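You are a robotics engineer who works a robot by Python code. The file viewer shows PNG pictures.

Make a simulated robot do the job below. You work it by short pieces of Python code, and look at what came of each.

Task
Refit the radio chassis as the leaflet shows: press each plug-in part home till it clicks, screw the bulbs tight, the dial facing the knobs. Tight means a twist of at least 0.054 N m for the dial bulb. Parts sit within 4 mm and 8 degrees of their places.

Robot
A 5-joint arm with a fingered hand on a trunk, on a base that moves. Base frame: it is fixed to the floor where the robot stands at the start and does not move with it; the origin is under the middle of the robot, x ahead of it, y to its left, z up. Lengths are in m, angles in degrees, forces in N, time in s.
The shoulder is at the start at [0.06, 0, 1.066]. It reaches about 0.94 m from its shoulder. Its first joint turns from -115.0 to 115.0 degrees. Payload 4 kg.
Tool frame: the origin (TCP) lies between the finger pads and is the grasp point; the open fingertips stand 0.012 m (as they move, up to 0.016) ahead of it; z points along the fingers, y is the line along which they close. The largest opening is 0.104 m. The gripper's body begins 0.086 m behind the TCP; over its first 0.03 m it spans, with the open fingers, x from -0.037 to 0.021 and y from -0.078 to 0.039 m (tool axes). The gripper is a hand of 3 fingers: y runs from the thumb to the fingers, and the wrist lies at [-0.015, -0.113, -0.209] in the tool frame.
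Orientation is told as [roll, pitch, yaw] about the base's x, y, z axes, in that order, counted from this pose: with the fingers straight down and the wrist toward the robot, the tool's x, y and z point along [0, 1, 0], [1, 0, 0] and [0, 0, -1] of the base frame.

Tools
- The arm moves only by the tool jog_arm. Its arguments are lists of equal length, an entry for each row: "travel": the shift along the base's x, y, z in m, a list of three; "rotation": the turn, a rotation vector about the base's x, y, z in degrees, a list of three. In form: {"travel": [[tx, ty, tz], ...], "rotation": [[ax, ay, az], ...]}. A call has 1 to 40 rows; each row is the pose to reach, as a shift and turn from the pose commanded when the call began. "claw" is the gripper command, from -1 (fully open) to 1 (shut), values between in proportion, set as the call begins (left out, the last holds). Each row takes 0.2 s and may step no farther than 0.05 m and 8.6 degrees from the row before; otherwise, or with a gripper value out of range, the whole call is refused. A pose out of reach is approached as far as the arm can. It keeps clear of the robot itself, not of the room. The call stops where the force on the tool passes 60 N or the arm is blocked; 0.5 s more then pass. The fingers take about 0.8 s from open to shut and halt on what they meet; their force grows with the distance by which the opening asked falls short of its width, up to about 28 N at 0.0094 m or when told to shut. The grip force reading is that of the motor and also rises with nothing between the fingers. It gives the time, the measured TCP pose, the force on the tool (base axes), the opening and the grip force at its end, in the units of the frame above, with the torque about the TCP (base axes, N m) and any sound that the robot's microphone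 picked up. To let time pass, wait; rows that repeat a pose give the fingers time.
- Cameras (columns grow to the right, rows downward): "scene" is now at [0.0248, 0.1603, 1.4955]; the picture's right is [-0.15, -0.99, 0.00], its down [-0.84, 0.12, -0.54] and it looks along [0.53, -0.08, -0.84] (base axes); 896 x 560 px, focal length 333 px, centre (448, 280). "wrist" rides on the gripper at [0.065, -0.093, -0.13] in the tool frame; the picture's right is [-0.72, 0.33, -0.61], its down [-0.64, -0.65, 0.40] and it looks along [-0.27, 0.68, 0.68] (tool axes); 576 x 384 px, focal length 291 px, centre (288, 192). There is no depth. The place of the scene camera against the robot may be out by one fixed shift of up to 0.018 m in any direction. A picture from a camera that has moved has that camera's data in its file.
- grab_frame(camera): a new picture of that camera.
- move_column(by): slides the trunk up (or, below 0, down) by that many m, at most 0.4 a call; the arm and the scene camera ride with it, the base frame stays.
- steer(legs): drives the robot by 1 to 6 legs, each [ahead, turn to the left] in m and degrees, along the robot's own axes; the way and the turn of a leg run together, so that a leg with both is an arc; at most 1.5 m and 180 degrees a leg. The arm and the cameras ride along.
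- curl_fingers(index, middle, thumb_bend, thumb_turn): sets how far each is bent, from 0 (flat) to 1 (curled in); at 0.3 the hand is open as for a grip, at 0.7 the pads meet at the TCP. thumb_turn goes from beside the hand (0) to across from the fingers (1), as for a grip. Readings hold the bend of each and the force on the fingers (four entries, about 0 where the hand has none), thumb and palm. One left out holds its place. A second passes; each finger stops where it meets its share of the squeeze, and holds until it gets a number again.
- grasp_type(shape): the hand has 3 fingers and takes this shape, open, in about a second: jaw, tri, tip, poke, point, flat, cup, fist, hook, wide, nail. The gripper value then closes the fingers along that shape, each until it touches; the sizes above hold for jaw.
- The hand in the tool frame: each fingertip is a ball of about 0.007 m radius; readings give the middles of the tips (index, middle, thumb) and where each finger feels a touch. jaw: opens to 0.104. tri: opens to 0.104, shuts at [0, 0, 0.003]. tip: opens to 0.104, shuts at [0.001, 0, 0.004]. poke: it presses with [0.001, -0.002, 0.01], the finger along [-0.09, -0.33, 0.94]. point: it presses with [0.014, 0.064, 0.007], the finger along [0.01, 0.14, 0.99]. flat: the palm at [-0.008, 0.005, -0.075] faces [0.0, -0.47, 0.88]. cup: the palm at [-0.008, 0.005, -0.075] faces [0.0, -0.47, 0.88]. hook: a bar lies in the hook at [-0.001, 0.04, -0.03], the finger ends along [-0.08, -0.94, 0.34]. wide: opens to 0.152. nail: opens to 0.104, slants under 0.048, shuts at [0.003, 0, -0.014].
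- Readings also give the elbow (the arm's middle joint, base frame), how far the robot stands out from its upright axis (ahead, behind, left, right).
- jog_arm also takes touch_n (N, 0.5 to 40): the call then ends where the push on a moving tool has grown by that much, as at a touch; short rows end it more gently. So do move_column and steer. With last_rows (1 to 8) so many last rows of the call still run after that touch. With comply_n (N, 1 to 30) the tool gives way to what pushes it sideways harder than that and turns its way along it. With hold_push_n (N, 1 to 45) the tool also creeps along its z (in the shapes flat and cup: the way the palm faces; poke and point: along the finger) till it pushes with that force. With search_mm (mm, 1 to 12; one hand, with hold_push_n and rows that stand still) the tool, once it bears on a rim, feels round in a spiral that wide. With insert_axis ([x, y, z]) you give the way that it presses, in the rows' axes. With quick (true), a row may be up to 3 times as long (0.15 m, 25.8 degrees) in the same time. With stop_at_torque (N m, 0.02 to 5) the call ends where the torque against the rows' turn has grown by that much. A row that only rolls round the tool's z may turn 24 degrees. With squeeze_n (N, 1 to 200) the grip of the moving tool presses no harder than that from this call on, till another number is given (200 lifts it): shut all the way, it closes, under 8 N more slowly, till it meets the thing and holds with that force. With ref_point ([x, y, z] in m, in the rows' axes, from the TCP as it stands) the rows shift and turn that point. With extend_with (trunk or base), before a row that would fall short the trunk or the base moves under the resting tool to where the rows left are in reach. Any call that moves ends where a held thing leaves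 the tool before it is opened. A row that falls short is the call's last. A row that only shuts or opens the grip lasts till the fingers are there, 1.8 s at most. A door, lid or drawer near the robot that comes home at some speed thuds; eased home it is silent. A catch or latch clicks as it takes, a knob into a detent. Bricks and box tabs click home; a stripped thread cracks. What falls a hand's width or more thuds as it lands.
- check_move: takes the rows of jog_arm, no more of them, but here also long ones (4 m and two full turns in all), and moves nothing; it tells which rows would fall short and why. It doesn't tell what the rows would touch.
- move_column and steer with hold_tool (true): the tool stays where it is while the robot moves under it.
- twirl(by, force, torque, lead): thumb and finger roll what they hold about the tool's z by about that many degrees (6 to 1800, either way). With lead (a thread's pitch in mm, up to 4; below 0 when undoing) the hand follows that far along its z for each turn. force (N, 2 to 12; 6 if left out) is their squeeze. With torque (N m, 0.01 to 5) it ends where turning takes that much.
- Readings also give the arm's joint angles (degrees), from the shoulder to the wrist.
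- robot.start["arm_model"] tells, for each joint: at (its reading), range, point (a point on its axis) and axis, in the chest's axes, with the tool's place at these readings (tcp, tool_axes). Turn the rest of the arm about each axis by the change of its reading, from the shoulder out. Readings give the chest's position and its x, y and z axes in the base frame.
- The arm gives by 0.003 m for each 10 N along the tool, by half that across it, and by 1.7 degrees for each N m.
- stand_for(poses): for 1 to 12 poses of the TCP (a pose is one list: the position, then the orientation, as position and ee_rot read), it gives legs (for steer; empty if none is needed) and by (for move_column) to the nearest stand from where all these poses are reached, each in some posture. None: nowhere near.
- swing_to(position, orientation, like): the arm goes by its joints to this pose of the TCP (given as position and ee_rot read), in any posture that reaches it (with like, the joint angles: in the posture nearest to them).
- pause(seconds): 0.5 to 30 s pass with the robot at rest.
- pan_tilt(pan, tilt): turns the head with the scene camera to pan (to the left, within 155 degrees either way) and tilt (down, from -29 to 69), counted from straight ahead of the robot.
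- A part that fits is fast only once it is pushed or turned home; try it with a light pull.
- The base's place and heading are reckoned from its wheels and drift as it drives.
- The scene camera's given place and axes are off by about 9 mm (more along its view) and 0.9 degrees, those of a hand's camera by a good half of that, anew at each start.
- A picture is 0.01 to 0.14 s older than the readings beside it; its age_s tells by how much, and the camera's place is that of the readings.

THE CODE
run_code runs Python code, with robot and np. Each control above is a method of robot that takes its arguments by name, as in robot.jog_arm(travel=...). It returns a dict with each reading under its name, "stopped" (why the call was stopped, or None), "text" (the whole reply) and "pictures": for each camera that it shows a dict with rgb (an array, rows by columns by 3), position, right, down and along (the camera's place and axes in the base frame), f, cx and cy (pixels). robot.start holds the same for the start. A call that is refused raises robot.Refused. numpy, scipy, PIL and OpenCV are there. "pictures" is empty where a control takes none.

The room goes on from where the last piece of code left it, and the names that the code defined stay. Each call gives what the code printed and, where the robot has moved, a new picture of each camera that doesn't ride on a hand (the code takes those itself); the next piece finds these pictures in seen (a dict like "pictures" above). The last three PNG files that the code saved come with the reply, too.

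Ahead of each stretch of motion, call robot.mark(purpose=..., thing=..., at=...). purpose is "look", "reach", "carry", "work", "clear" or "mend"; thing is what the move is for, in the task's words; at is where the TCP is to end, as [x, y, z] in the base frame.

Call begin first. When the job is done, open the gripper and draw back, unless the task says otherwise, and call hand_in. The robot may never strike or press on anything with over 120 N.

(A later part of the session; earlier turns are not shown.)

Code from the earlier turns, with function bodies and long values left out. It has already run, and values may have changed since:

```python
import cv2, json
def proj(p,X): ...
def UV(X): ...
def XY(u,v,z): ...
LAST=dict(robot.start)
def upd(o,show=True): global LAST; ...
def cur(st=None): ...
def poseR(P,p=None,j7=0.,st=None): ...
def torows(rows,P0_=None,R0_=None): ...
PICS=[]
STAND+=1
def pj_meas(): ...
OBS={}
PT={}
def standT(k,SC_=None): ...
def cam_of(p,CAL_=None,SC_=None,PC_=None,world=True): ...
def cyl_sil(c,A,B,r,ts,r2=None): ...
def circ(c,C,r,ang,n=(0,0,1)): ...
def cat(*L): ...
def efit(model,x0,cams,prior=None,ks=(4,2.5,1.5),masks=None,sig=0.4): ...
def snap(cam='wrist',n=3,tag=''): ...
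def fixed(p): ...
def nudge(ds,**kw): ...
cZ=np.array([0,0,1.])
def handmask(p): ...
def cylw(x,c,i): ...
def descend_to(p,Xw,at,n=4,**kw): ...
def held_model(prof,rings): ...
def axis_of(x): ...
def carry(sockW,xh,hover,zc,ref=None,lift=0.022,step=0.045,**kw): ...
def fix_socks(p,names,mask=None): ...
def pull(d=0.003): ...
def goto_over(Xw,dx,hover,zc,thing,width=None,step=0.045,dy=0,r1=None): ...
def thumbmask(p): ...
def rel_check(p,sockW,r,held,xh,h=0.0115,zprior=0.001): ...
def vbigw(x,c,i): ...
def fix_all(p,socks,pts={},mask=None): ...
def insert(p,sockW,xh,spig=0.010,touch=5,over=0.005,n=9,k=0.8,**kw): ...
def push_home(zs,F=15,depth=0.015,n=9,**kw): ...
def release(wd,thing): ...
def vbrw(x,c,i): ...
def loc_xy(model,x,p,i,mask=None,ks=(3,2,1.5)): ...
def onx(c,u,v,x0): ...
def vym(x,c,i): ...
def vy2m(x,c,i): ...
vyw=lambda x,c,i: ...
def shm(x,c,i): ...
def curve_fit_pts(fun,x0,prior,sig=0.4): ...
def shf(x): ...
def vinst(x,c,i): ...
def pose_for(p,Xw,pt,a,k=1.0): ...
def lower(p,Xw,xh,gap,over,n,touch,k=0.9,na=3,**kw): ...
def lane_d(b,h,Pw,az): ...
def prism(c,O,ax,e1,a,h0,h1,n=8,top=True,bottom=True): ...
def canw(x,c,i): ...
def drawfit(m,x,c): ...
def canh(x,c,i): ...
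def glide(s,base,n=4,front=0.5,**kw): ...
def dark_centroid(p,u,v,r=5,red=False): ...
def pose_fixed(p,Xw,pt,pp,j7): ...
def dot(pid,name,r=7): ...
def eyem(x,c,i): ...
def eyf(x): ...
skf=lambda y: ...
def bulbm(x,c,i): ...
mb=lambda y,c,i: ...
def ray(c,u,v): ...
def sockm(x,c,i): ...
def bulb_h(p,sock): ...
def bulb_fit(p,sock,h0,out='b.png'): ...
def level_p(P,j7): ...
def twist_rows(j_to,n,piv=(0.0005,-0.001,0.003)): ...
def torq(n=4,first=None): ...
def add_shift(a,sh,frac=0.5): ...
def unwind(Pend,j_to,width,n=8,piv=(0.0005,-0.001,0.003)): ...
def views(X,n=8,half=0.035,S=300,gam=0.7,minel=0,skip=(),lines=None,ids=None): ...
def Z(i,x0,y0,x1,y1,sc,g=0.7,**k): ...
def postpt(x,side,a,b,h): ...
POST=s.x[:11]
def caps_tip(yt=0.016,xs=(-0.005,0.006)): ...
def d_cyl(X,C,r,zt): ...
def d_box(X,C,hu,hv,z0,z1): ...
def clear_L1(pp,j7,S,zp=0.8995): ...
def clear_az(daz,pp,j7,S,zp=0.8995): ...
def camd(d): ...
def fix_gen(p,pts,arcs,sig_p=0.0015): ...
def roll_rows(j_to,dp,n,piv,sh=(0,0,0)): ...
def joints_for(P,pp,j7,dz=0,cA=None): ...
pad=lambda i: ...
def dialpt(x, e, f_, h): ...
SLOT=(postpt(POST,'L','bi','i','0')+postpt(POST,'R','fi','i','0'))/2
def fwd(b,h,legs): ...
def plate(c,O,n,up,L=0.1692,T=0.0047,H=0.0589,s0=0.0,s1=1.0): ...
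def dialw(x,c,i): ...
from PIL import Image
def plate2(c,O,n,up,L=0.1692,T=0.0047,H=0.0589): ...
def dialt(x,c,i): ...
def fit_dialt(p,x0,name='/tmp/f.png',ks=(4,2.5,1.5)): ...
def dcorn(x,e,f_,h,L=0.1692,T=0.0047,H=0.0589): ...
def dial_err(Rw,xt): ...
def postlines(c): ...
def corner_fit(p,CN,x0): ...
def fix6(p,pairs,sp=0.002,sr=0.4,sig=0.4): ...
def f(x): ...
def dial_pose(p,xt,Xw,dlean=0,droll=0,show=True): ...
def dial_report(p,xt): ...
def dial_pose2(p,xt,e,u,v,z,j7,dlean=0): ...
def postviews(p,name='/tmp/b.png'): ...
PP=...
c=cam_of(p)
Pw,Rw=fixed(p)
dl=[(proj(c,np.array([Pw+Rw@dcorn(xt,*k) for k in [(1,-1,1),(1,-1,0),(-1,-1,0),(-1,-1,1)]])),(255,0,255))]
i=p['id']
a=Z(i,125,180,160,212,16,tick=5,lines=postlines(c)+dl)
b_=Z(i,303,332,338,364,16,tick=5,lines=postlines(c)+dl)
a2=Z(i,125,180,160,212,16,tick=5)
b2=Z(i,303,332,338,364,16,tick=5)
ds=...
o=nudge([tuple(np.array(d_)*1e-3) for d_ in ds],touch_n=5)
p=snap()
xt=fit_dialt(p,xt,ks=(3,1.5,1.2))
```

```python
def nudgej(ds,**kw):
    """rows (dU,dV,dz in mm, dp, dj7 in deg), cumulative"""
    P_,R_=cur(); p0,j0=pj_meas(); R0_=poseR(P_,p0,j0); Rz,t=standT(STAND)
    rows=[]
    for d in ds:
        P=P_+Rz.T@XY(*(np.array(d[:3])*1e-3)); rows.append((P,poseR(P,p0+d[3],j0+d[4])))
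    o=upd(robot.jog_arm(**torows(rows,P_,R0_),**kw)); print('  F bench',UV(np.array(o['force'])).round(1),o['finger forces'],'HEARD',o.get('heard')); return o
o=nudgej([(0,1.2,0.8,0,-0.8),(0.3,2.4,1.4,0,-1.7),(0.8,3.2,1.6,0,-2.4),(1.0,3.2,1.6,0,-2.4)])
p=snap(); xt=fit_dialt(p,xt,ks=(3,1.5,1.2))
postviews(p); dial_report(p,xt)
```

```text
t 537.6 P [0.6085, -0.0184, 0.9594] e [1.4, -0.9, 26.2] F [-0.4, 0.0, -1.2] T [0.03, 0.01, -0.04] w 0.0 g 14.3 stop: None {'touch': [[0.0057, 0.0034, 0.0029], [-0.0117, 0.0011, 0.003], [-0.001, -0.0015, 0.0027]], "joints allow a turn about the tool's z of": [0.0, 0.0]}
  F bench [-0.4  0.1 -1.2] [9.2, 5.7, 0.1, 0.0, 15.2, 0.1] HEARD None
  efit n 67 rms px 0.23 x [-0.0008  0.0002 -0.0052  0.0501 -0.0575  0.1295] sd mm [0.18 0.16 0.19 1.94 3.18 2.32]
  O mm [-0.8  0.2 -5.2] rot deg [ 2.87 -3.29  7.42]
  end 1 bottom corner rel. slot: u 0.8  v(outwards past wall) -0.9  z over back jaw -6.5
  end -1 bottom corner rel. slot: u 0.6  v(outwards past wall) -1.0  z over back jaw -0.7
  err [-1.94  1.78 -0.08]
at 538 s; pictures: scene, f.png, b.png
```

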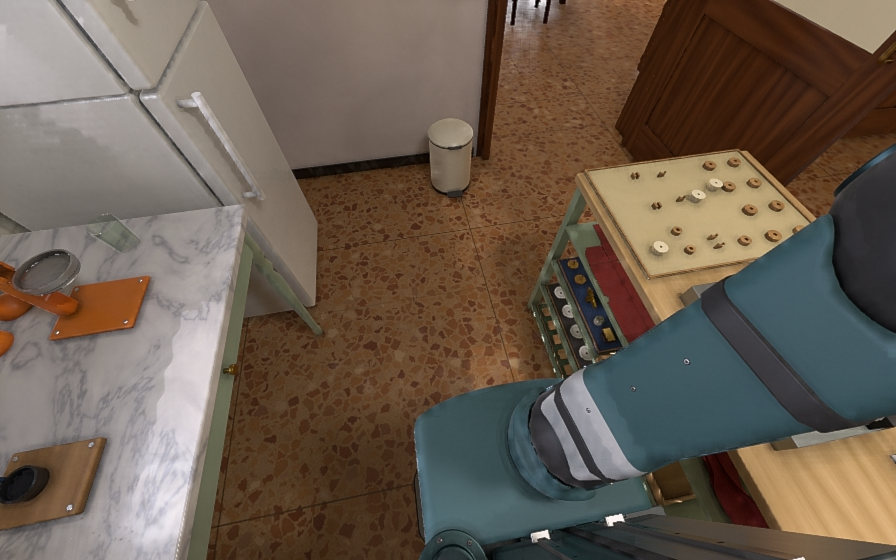

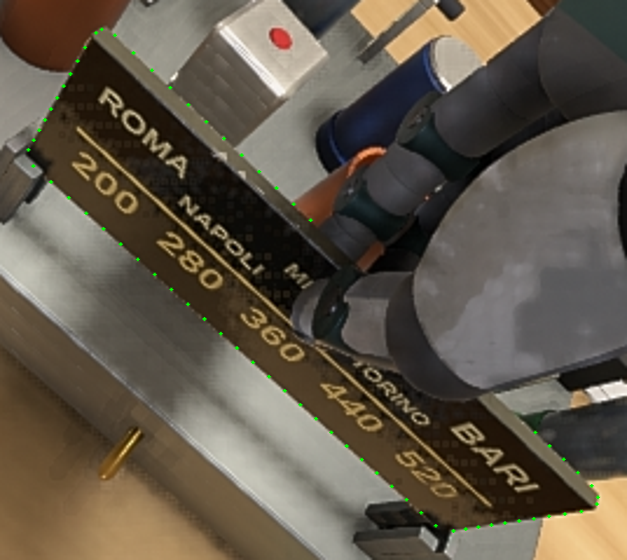

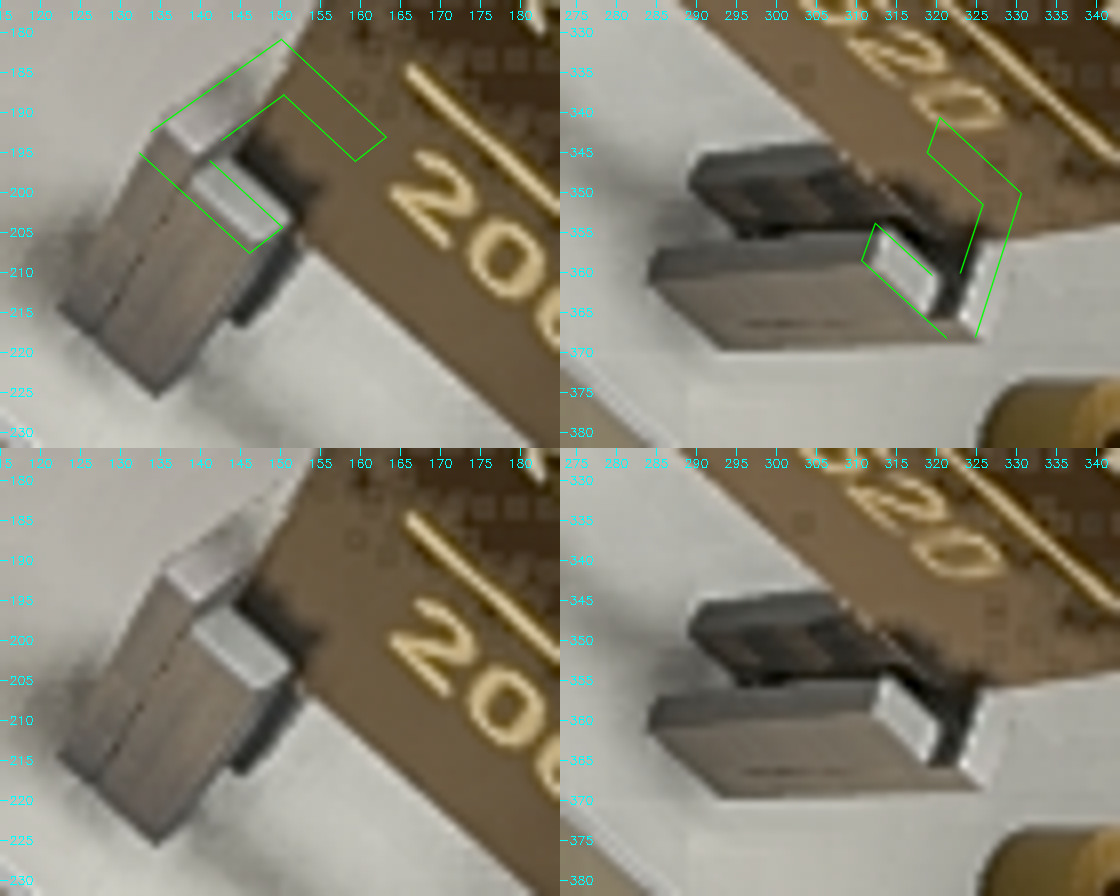

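```python
Pw,Rw=fixed(p); zs=cur()[0][2]-((Pw+Rw@dcorn(xt,0,0,0)-SLOT)@cZ); print('seat z',zs)
robot.mark(purpose='work',thing='dial',at=[*cur()[0][:2].tolist(),float(zs)])
ds=[(0,0,-2,0,0),(0,0,-4,0,0),(0,0,-6.2,0,0),(-0.6,-0.5,-8.7,0,0.8),(-1.2,-1.0,-11.5,0,1.7),(-1.8,-1.6,-14.5,0,2.6)]+[(-2.1,-1.7,-z,0,2.8) for z in(18,22,26,30,33,36,39,42)]
o=nudgej(ds,touch_n=6); print('left to seat mm',1000*(cur()[0][2]-zs))
p=snap(); xt=fit_dialt(p,xt,ks=(3,1.5,1.2))
dial_report(p,xt); Image.fromarray(p['rgb']).resize((1152,768),Image.LANCZOS).save('/tmp/a.png')
```

```text
seat z 0.9238871444384164
t 540.9 P [0.6081, -0.0212, 0.9247] e [2.8, -1.5, 24.0] F [-1.1, 1.2, 1.0] T [-0.02, 0.0, -0.03] w 0.0 g 14.1 stop: stopped in row 14: the force on the tool changed by as much as was asked; the commanded pose now lies on the row's line, as far along as the tool got {'touch': [[0.0049, 0.003, 0.0034], [-0.0115, 0.0007, 0.003], [-0.0012, -0.003, 0.0032]], "joints allow a turn about the tool's z of": [0.0, 0.0], 'stopped in row 14': "the force on the tool changed by as much as was asked; the commanded pose now lies on the row's line, as far along as the tool got"}
  F bench [-0.6  1.5  1. ] [9.0, 5.8, 0.0, 0.1, 15.0, 0.0] HEARD None
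left to seat mm 0.8128555615836142
  efit n 60 rms px 0.25 x [-0.0008  0.0001 -0.0049  0.0239 -0.0646  0.1011] sd mm [0.18 0.2  0.25 2.06 4.05 2.65]
  O mm [-0.8  0.1 -4.9] rot deg [ 1.37 -3.7   5.79]
  end 1 bottom corner rel. slot: u 2.8  v(outwards past wall) -1.4  z over back jaw -41.1
  end -1 bottom corner rel. slot: u 0.4  v(outwards past wall) -0.4  z over back jaw -38.9
  err [-0.75 -0.05 -0.81]
at 541 s; pictures: scene, f.png, a.png
```

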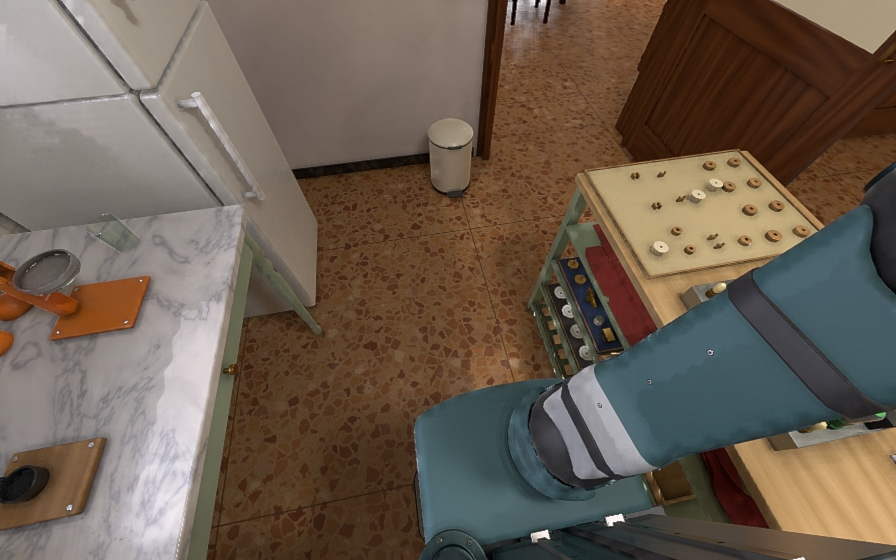

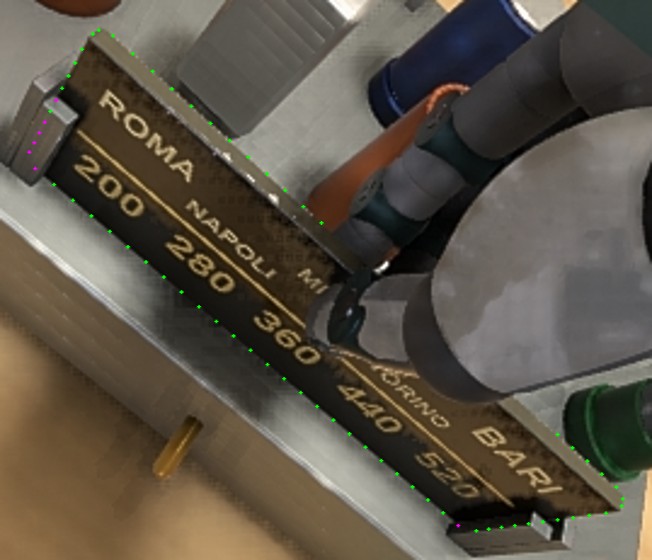

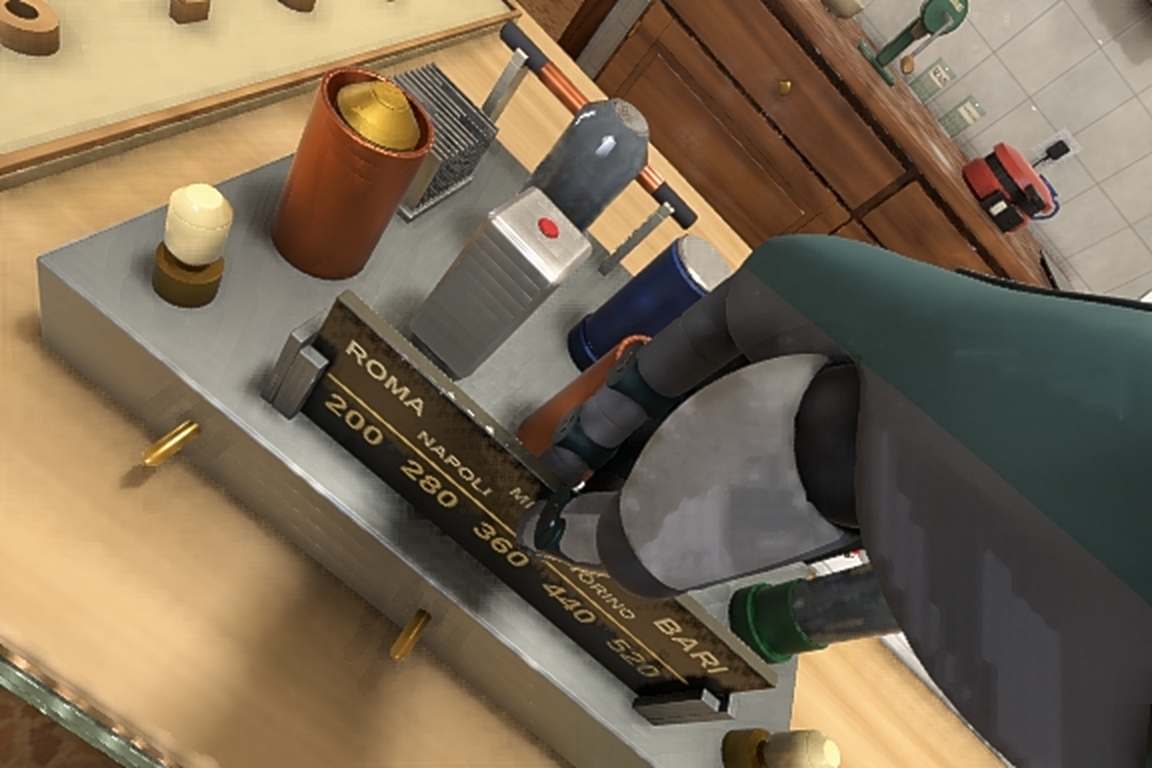

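```python
o=nudgej([(-0.2*k/6,0.6*k/6,-k*1.6,0,0) for k in range(1,8)],touch_n=10); print('left to seat mm',1000*(cur()[0][2]-zs))
p=snap(); xt=fit_dialt(p,xt,ks=(3,1.5,1.2))
dial_report(p,xt); postviews(p)
```

```text
t 542.5 P [0.608, -0.0215, 0.9244] e [2.9, -1.5, 23.9] F [-0.5, 0.5, 2.7] T [-0.01, -0.02, -0.04] w 0.0 g 14.3 stop: stopped in row 6: the force on the tool changed by as much as was asked; the commanded pose now lies on the row's line, as far along as the tool got {'touch': [[0.0057, 0.0029, 0.0041], [-0.0113, 0.0017, 0.0048], [-0.0011, -0.003, 0.003]], "joints allow a turn about the tool's z of": [0.0, 0.0], 'stopped in row 6': "the force on the tool changed by as much as was asked; the commanded pose now lies on the row's line, as far along as the tool got"}
  F bench [-0.3  0.6  2.7] [9.4, 5.8, 0.0, 0.1, 15.3, 0.0] HEARD None
left to seat mm 0.5128555615836472
  efit n 61 rms px 0.23 x [-0.0008  0.0001 -0.0052  0.0249 -0.0649  0.0958] sd mm [0.18 0.18 0.22 2.   3.68 2.45]
  O mm [-0.8  0.1 -5.2] rot deg [ 1.43 -3.72  5.49]
  end 1 bottom corner rel. slot: u 2.3  v(outwards past wall) -1.7  z over back jaw -41.1
  end -1 bottom corner rel. slot: u 0.5  v(outwards past wall) -0.1  z over back jaw -38.9
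  err [-0.73 -0.03 -0.6 ]
at 543 s; pictures: scene, f.png, b.png
```

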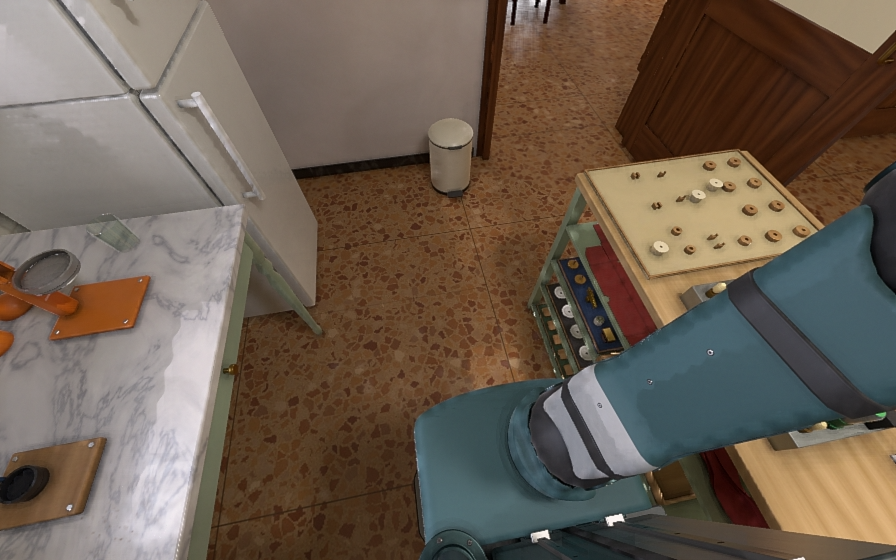

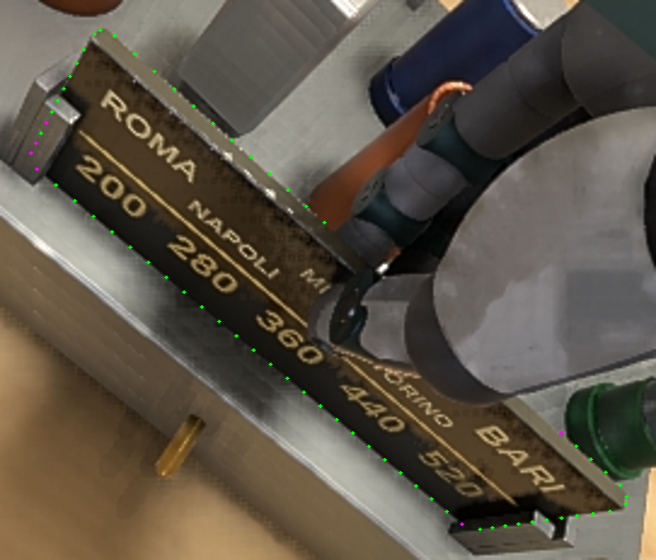

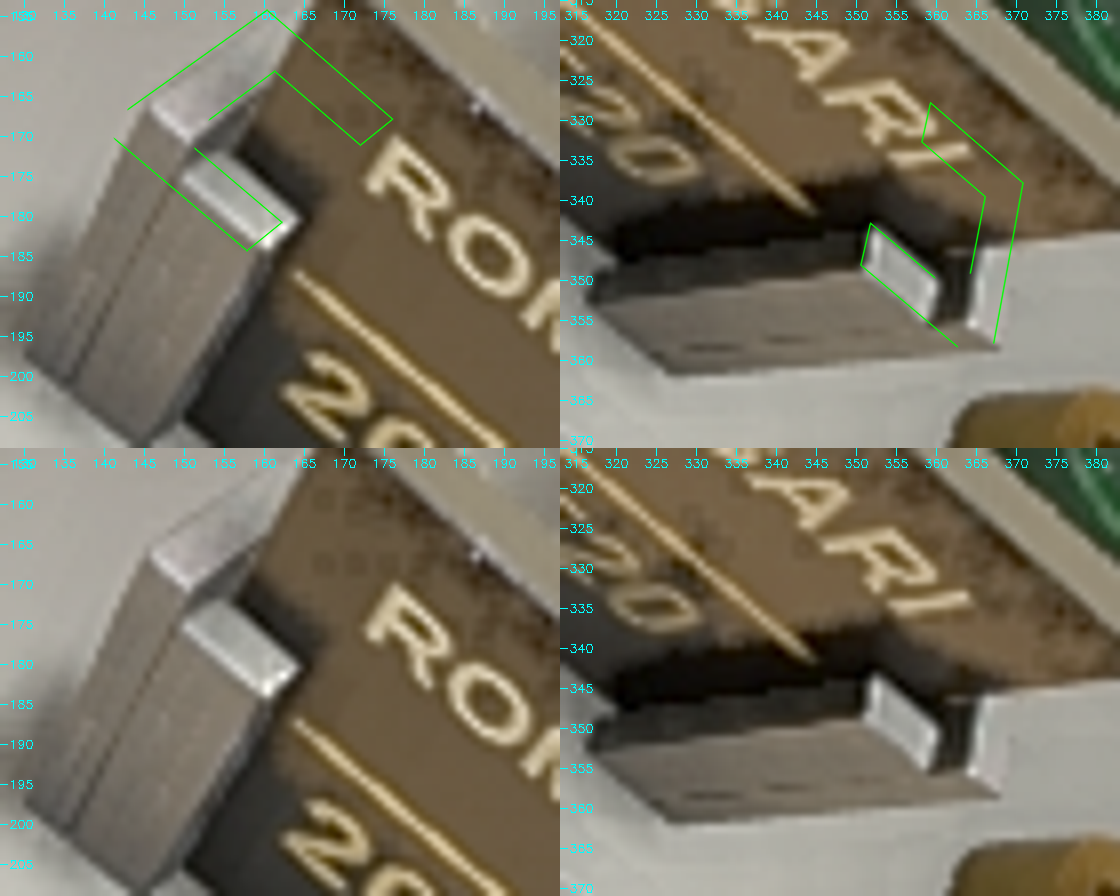

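```python
dot(p['id'],'D1',8)
PP={'L_fo_oB':(postpt(POST,'L','fo','o','B'),(145.3,166.2)),'L_fo_e':(postpt(POST,'L','fo','e','F'),(160.7,184.0)),'L_fi_e':(postpt(POST,'L','fi','e','F'),(164.8,180.0)),'L_fo_o0':(postpt(POST,'L','fo','o','0'),(130.0,197.7)),
 'R_fo_e':(postpt(POST,'R','fo','e','F'),(351.0,348.5)),'R_fo_e0':(postpt(POST,'R','fo','e','0'),(316.3,352.6)),'R_fo_o0':(postpt(POST,'R','fo','o','0'),(327.0,362.2)),'R_fo_oB':(postpt(POST,'R','fo','o','B'),(368.3,358.6))}
fix6(p,[(X,np.array(uv)) for X,uv in PP.values()]+[(PT['D1'],OBS[(p['id'],'D1')][0])],sr=0.6)
dial_report(p,xt)
print([(q['id'],q['cam'],q.get('tag')) for q in PICS if q['cam']!='wrist'])
Image.fromarray(PICS[110]['rgb']).resize((1152,768),Image.LANCZOS).save('/tmp/a.png')
Image.fromarray(PICS[117]['rgb']).resize((1152,768),Image.LANCZOS).save('/tmp/b.png')
```

```text
158 D1 [274.4 113.1] [1.9 2.2]
  fix6 mm [-1.7  0.2 -0.3] deg [-0.06 -0.25  0.39] res [ 0.5  0.1 -0.3 -0.  -0.1  0.5  0.3  0.4  0.2 -0.  -0.3  0.5  0.   0.  -0.6 -0.2  0.1 -1.3]
  end 1 bottom corner rel. slot: u 1.1  v(outwards past wall) -1.0  z over back jaw -41.0
  end -1 bottom corner rel. slot: u 0.5  v(outwards past wall) -0.8  z over back jaw -38.7
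  err [-0.79 -0.28 -0.21]
[(0, 'scene', 'start'), (2, 'scene', 'unfolded'), (4, 'scene', 'turned'), (7, 'scene', 'ov1'), (9, 'scene', 'ov2'), (48, 'scene', 'facing'), (50, 'scene', 'facing'), (80, 'scene', ''), (114, 'scene', '')]
at 543 s; pictures: a.png, b.png
```

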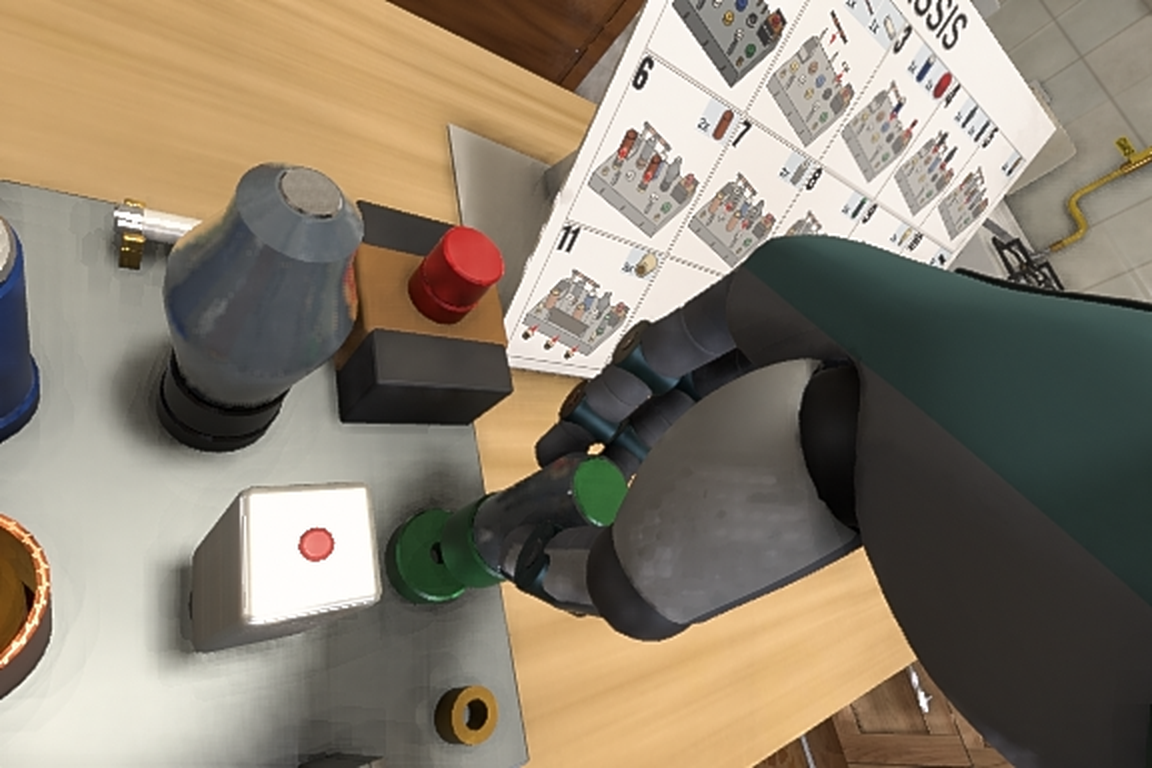

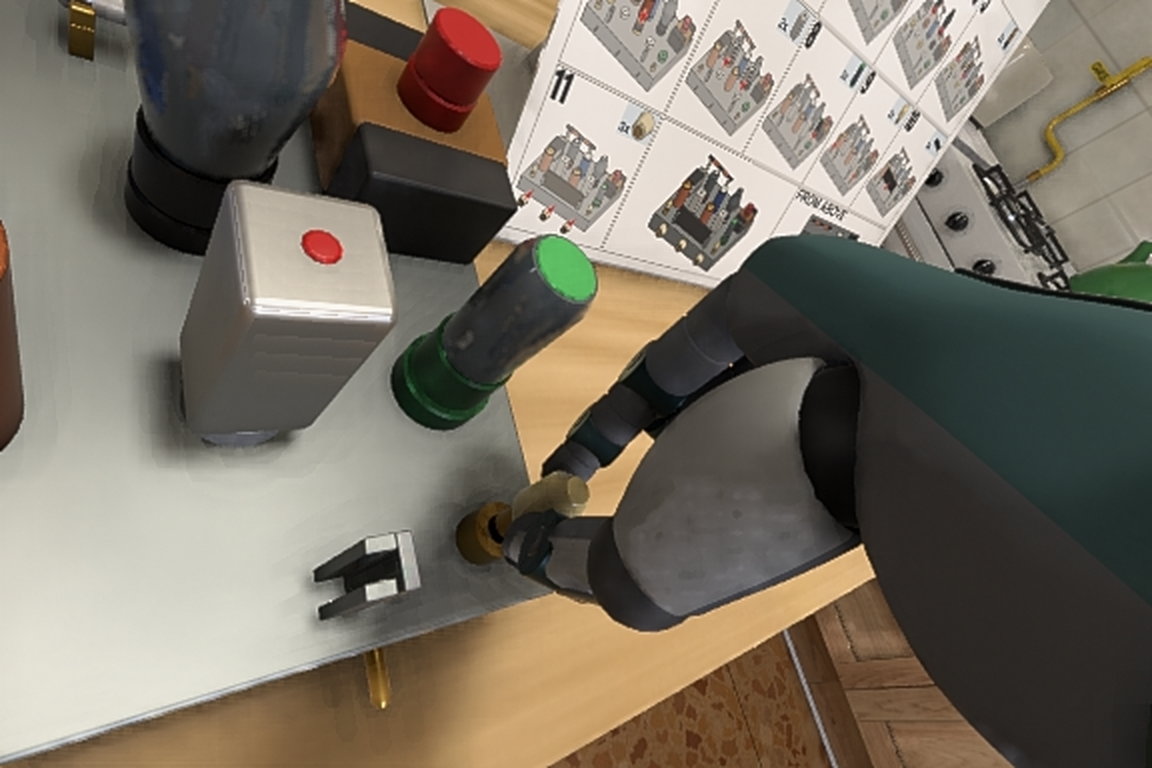

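```python
a=Z(110,250,105,340,190,7,g=1,tick=0); b_=Z(117,250,30,390,140,5.4,g=1,tick=0)
H=max(a.shape[0],b_.shape[0]); im=np.zeros((H,a.shape[1]+b_.shape[1],3),np.uint8); im[:a.shape[0],:a.shape[1]]=a; im[:b_.shape[0],a.shape[1]:]=b_
Image.fromarray(im).save('/tmp/a.png')
print([k for k in PT]); print({k:UV(PT[k]).round(4) for k in PT if k.startswith('K')})
Image.fromarray(views(PT['K3']-[0,0,0.01],n=12,half=0.03)).save('/tmp/b.png')
Image.fromarray(views(PT['K2']-[0,0,0.01],n=12,half=0.03)).save('/tmp/c.png')
```

```text
['B1', 'B2', 'BLK', 'BLU', 'BR', 'C1', 'C2', 'G', 'K1', 'K2', 'K3', 'L1', 'L2', 'RED', 'S1', 'S2', 'W1', 'W2', 'Y1', 'Y2', 'cBL', 'cFL', 'cFR', 'cap', 'dialL', 'dialR', 'eye', 'plug', 'rodL', 'rodR', 'vbig', 'vbr', 'vy1', 'vy2', 'pLf', 'pLn', 'pRf', 'pRn', 'fLf', 'fLn', 'fRf', 'fRn', 'fuse', 'D1', 'D2', 'T1']
{'K1': array([0.8207, 0.2065, 0.8501]), 'K2': array([0.7479, 0.1765, 0.8501]), 'K3': array([0.5551, 0.036 , 0.8501])}
[(91, 235, 50, -73), (90, 258, 55, -72), (101, 293, 80, -65), (8, 364, 80, -84)]
[(84, 185, 76, -63), (82, 185, 76, -63), (83, 185, 76, -63), (33, 195, 39, 33), (32, 211, 43, 33), (81, 217, 78, -68), (79, 228, 69, 3), (130, 257, 38, 15), (129, 260, 38, 15), (116, 267, 33, 24), (115, 269, 33, 24), (128, 275, 43, 15), (31, 296, 59, 41), (91, 297, 37, -1), (113, 299, 41, 25), (47, 306, 71, -19), (46, 306, 72, -17), (90, 318, 41, -1), (95, 355, 53, 3), (144, 359, 47, -29), (101, 371, 51, 24), (138, 405, 45, -2), (8, 418, 59, 22), (10, 433, 56, -30)]
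at 543 s; pictures: a.png, b.png, c.png
```

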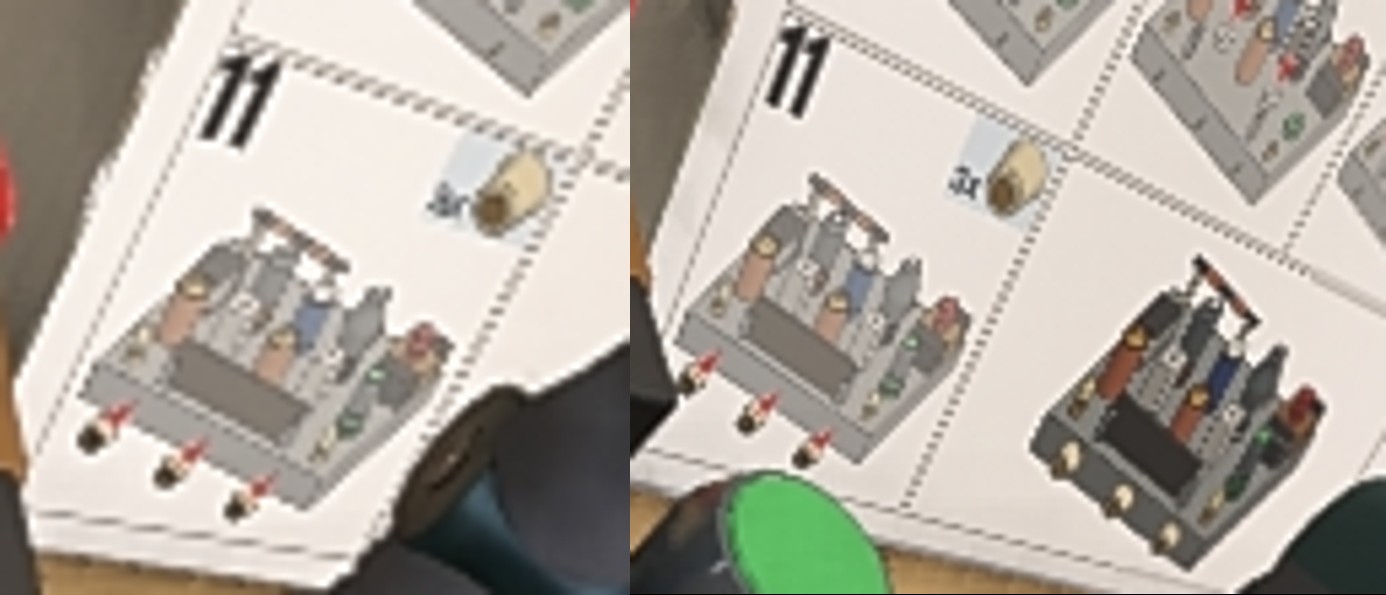

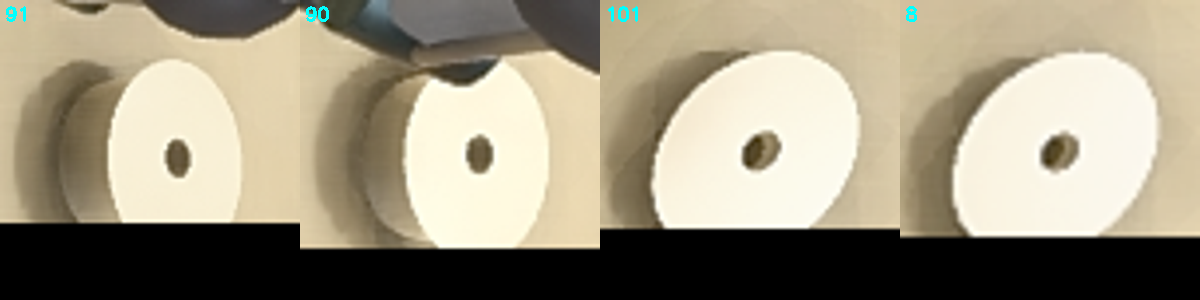

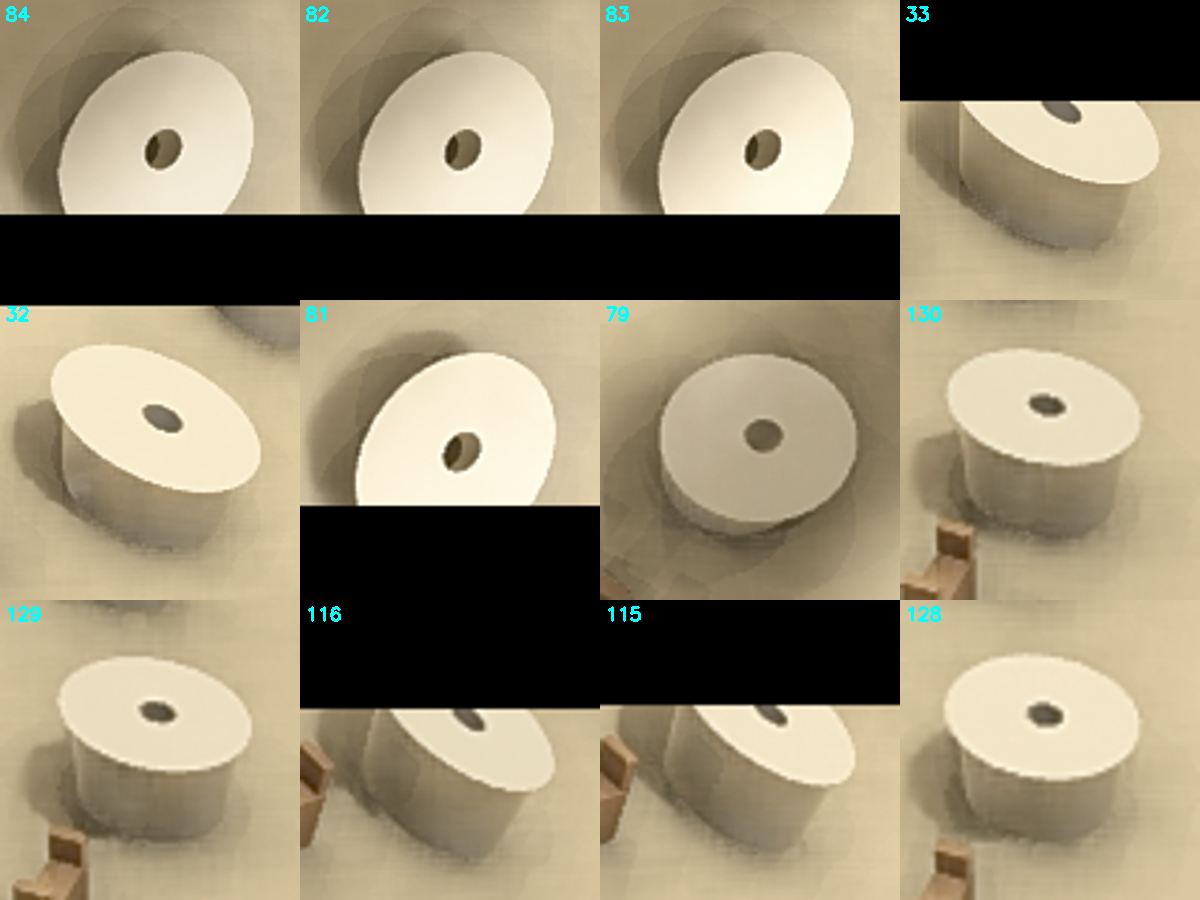

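```python
Image.fromarray(views(PT['K1']-[0,0,0.01],n=12,half=0.03)).save('/tmp/b.png')
def big(i,X,half=0.028,S=560,g=0.8,lines=None):
    c=cam_of(PICS[i]); u=proj(c,X); r=int(half*291/((X-c['position'])@c['along'])); u=u.astype(int)
    im=Z(i,u[0]-r,u[1]-r,u[0]+r,u[1]+r,S/(2*r),g=g,tick=10,lines=lines(c) if lines else None); return cv2.resize(im,(S,S))
Image.fromarray(np.vstack([np.hstack([big(32,PT['K2']-[0,0,0.01]),big(130,PT['K2']-[0,0,0.01])]),np.hstack([big(146,PT['K1']-[0,0,0.01]),big(84,PT['K2'])])])).save('/tmp/a.png')
```

```text
[(72, 189, 68, -46), (97, 199, 74, 34), (84, 202, 62, -7), (82, 202, 62, -7), (83, 202, 62, -7), (71, 221, 71, -44), (96, 230, 76, 35), (81, 231, 67, -8), (79, 265, 53, 12), (130, 322, 30, 17), (129, 325, 29, 17), (47, 333, 60, -1), (46, 334, 60, 1), (128, 336, 34, 17), (146, 340, 30, -18), (31, 341, 48, 35), (145, 353, 34, -18), (91, 358, 30, 5), (113, 362, 33, 24), (90, 377, 34, 5), (144, 399, 42, -17), (95, 405, 45, 8), (101, 425, 43, 23), (147, 448, 38, -15), (138, 460, 38, 3), (8, 464, 51, 22), (10, 466, 51, -17)]
at 543 s; pictures: b.png, a.png
```

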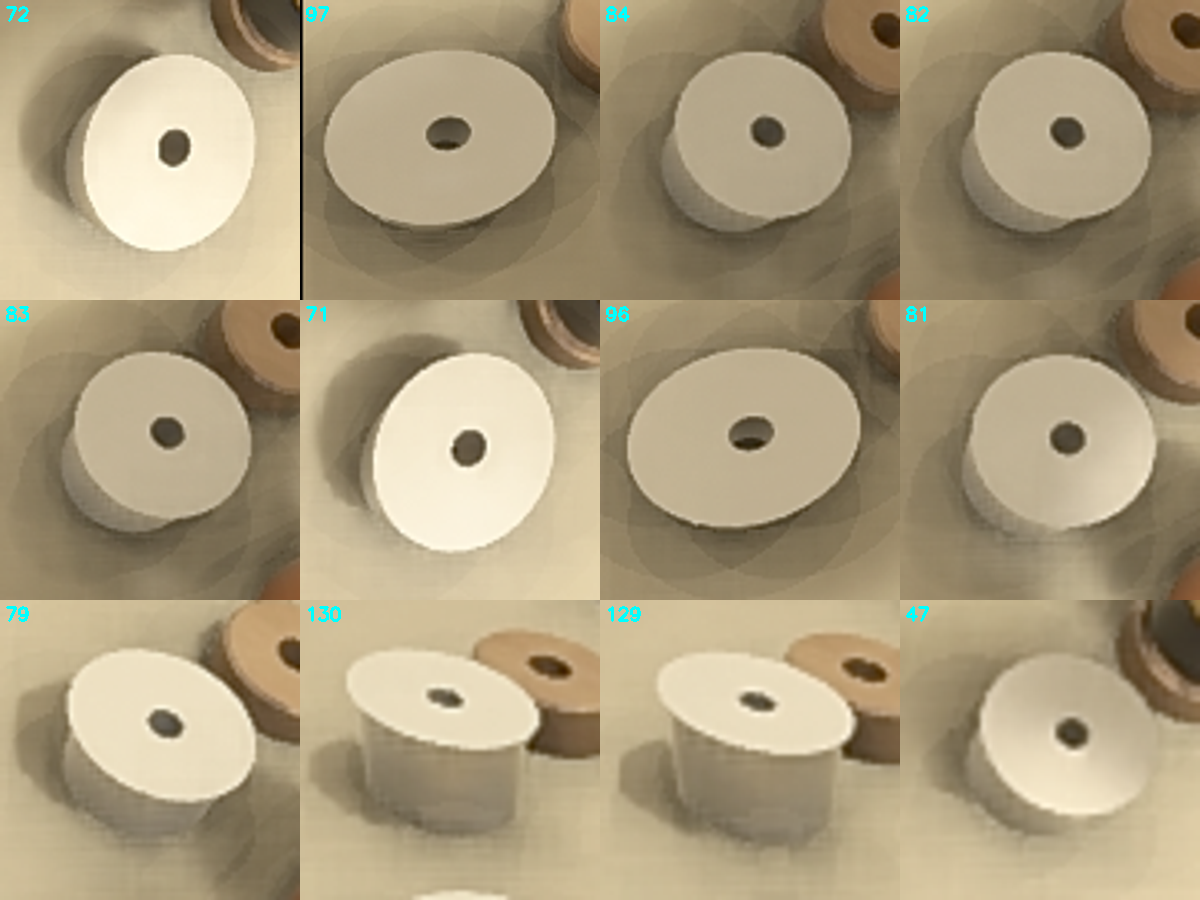

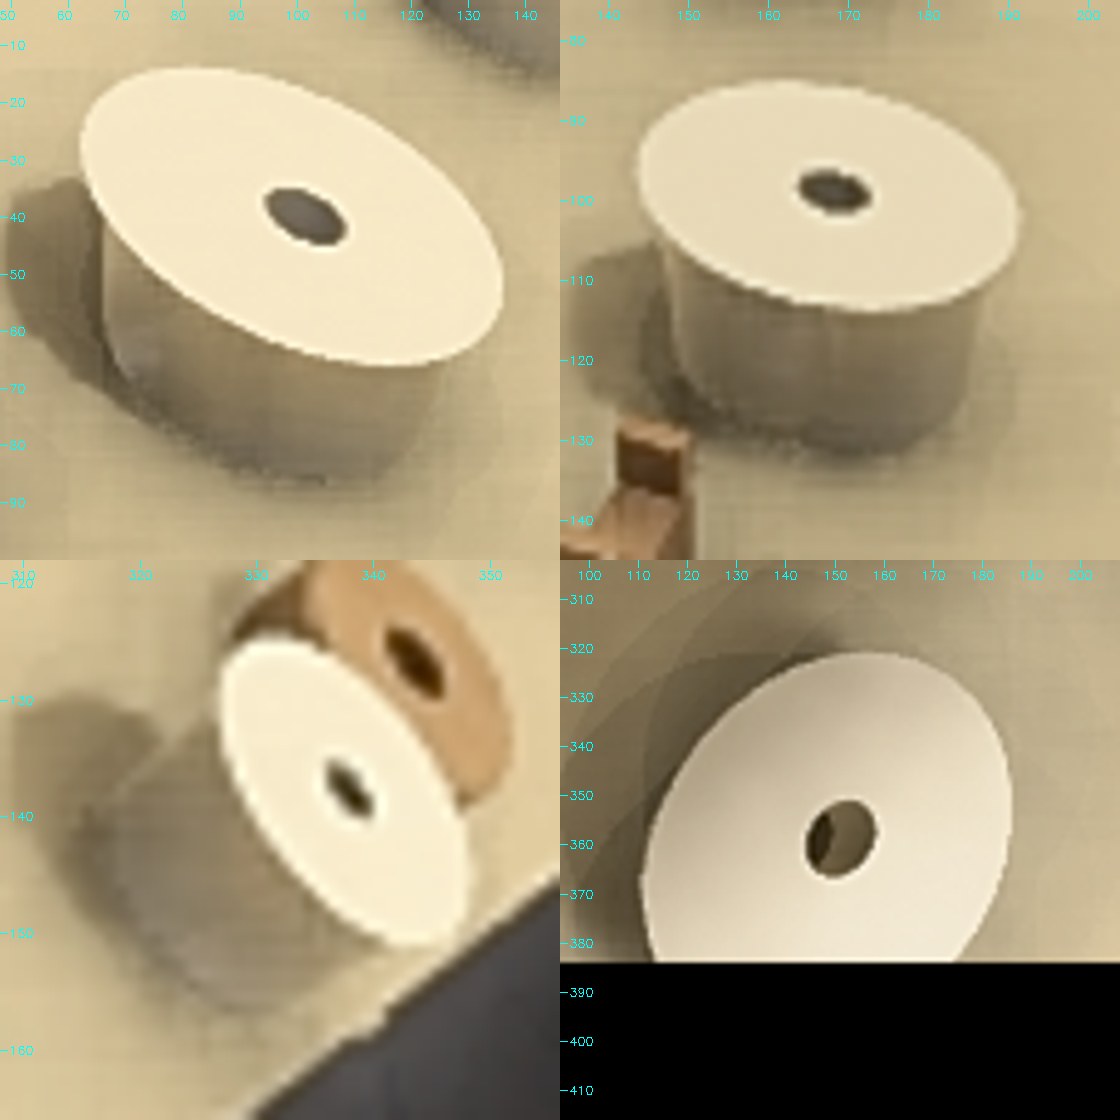

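```python
def knobtop(x,c,i): 
    C=x[:3]; return cat(circ(c,C,x[3],np.arange(0,360,12)),circ(c,C,x[4],np.arange(0,360,30)))
cams=[cam_of(PICS[i]) for i in (32,130,79,128,84)]
xk,D=efit(knobtop,np.r_[PT['K2'],0.0172,0.003],cams,prior=[0.003]*3+[0.002,0.001],ks=(3,2,1.5))
print(UV(xk[:3]),xk[3:])
# body outline by picked points
def fun(x):
    C=xk[:3]; out=[]
    for i,side,bot in ((32,[(66.2,43),(66.0,50),(66.2,57),(126.5,66.5),(123.5,73)],[(80,76.5),(88,82.5),(97,86),(106,87),(115,84)]),(130,[(147.2,107),(147.8,113),(148.6,119),(186.6,112),(185.7,118),(184.8,123)],[(158,129.3),(165,131.5),(173,132.2),(180,129.8)])):
        c=cam_of(PICS[i]); L=cyl_sil(c,np.r_[C[:2],0.829],np.r_[C[:2],0.846],x[0],np.linspace(-0.2,1.2,60),x[1])[0]
        out+=[(L,side),(circ(c,np.r_[C[:2],x[3]],x[2],np.arange(-100,100,1.))[0],bot)]
    return out
xb=curve_fit_pts(fun,[0.014,0.015,0.0135,0.828],[0.003,0.003,0.003,0.002])
c=cam_of(PICS[84]); 
def fun(x): return [(circ(c,xk[:3]-[0,0,x[0]],xk[4],np.arange(0,360,1.))[0],[(149.7,356),(148.8,361),(149,354),(146.8,364)])]
curve_fit_pts(fun,[0.016],[0.01])
```

```text
efit n 168 rms px 0.41 x [0.6384 0.4284 0.8487 0.0171 0.0033] sd mm [0.05 0.04 0.07 0.03 0.04]
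[0.7483 0.1764 0.8487] [0.0171 0.0033]
  fit [0.0138 0.0151 0.0152 0.8299] sd [0.0001 0.0002 0.0006 0.0007] res px [ 0.5  0.2  0.3  0.8  0.8 -1.2  0.6  1.4  1.4 -0.3 -2.3 -2.3 -2.2 -3.  -2.6 -2.4  0.  -0.3 -0.5 -1.8]
  fit [0.0159] sd [0.0004] res px [ 0.  -0.2  0.1  0. ]
at 543 s; pictures: none, as the robot has not moved
```

```python
SH0=[XY(0.533,-0.145,0.845),XY(0.531,-0.243,0.845),XY(0.529,-0.342,0.845)]
for k in range(3): Image.fromarray(views(SH0[k],n=12,half=0.03,gam=0.8)).save('/tmp/%s.png'%'abc'[k])
```

```text
[(157, 226, 68, 34), (158, 226, 67, 33), (106, 231, 84, -84), (105, 247, 85, -84), (155, 258, 71, 34), (156, 259, 71, 33), (154, 261, 70, 34), (153, 267, 70, 34), (151, 268, 71, 34), (152, 269, 71, 35), (149, 282, 75, 34), (148, 283, 75, 34), (104, 321, 86, -85), (6, 368, 75, -81)]
[(157, 226, 68, -36), (158, 226, 67, -35), (100, 230, 89, 38), (99, 249, 89, 17), (155, 258, 71, -36), (156, 259, 71, -36), (154, 260, 70, -34), (153, 266, 71, -34), (151, 268, 71, -34), (152, 268, 72, -35), (150, 280, 77, 9), (149, 284, 73, -43), (148, 285, 73, -43), (98, 321, 89, 34), (77, 325, 46, -103), (5, 381, 69, -9), (6, 404, 61, -86)]
[(121, 199, 69, -100), (126, 199, 68, -99), (122, 200, 69, -99), (120, 202, 68, -100), (125, 202, 74, -76), (119, 203, 69, -99), (118, 203, 69, -99), (123, 205, 72, -107), (124, 208, 75, -97), (127, 208, 73, -110), (117, 213, 70, -101), (150, 293, 68, -56), (74, 301, 45, -109), (89, 302, 43, -109), (88, 302, 43, -109), (87, 306, 44, -109), (73, 317, 47, -109), (149, 319, 59, -69), (148, 319, 59, -69), (86, 328, 48, -109), (107, 347, 58, -101), (85, 368, 55, -109), (78, 388, 33, -99), (94, 392, 34, -100), (5, 399, 63, -42), (77, 399, 36, -99), (93, 406, 37, -100), (92, 443, 43, -100)]
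at 543 s; pictures: a.png, b.png, c.png
```

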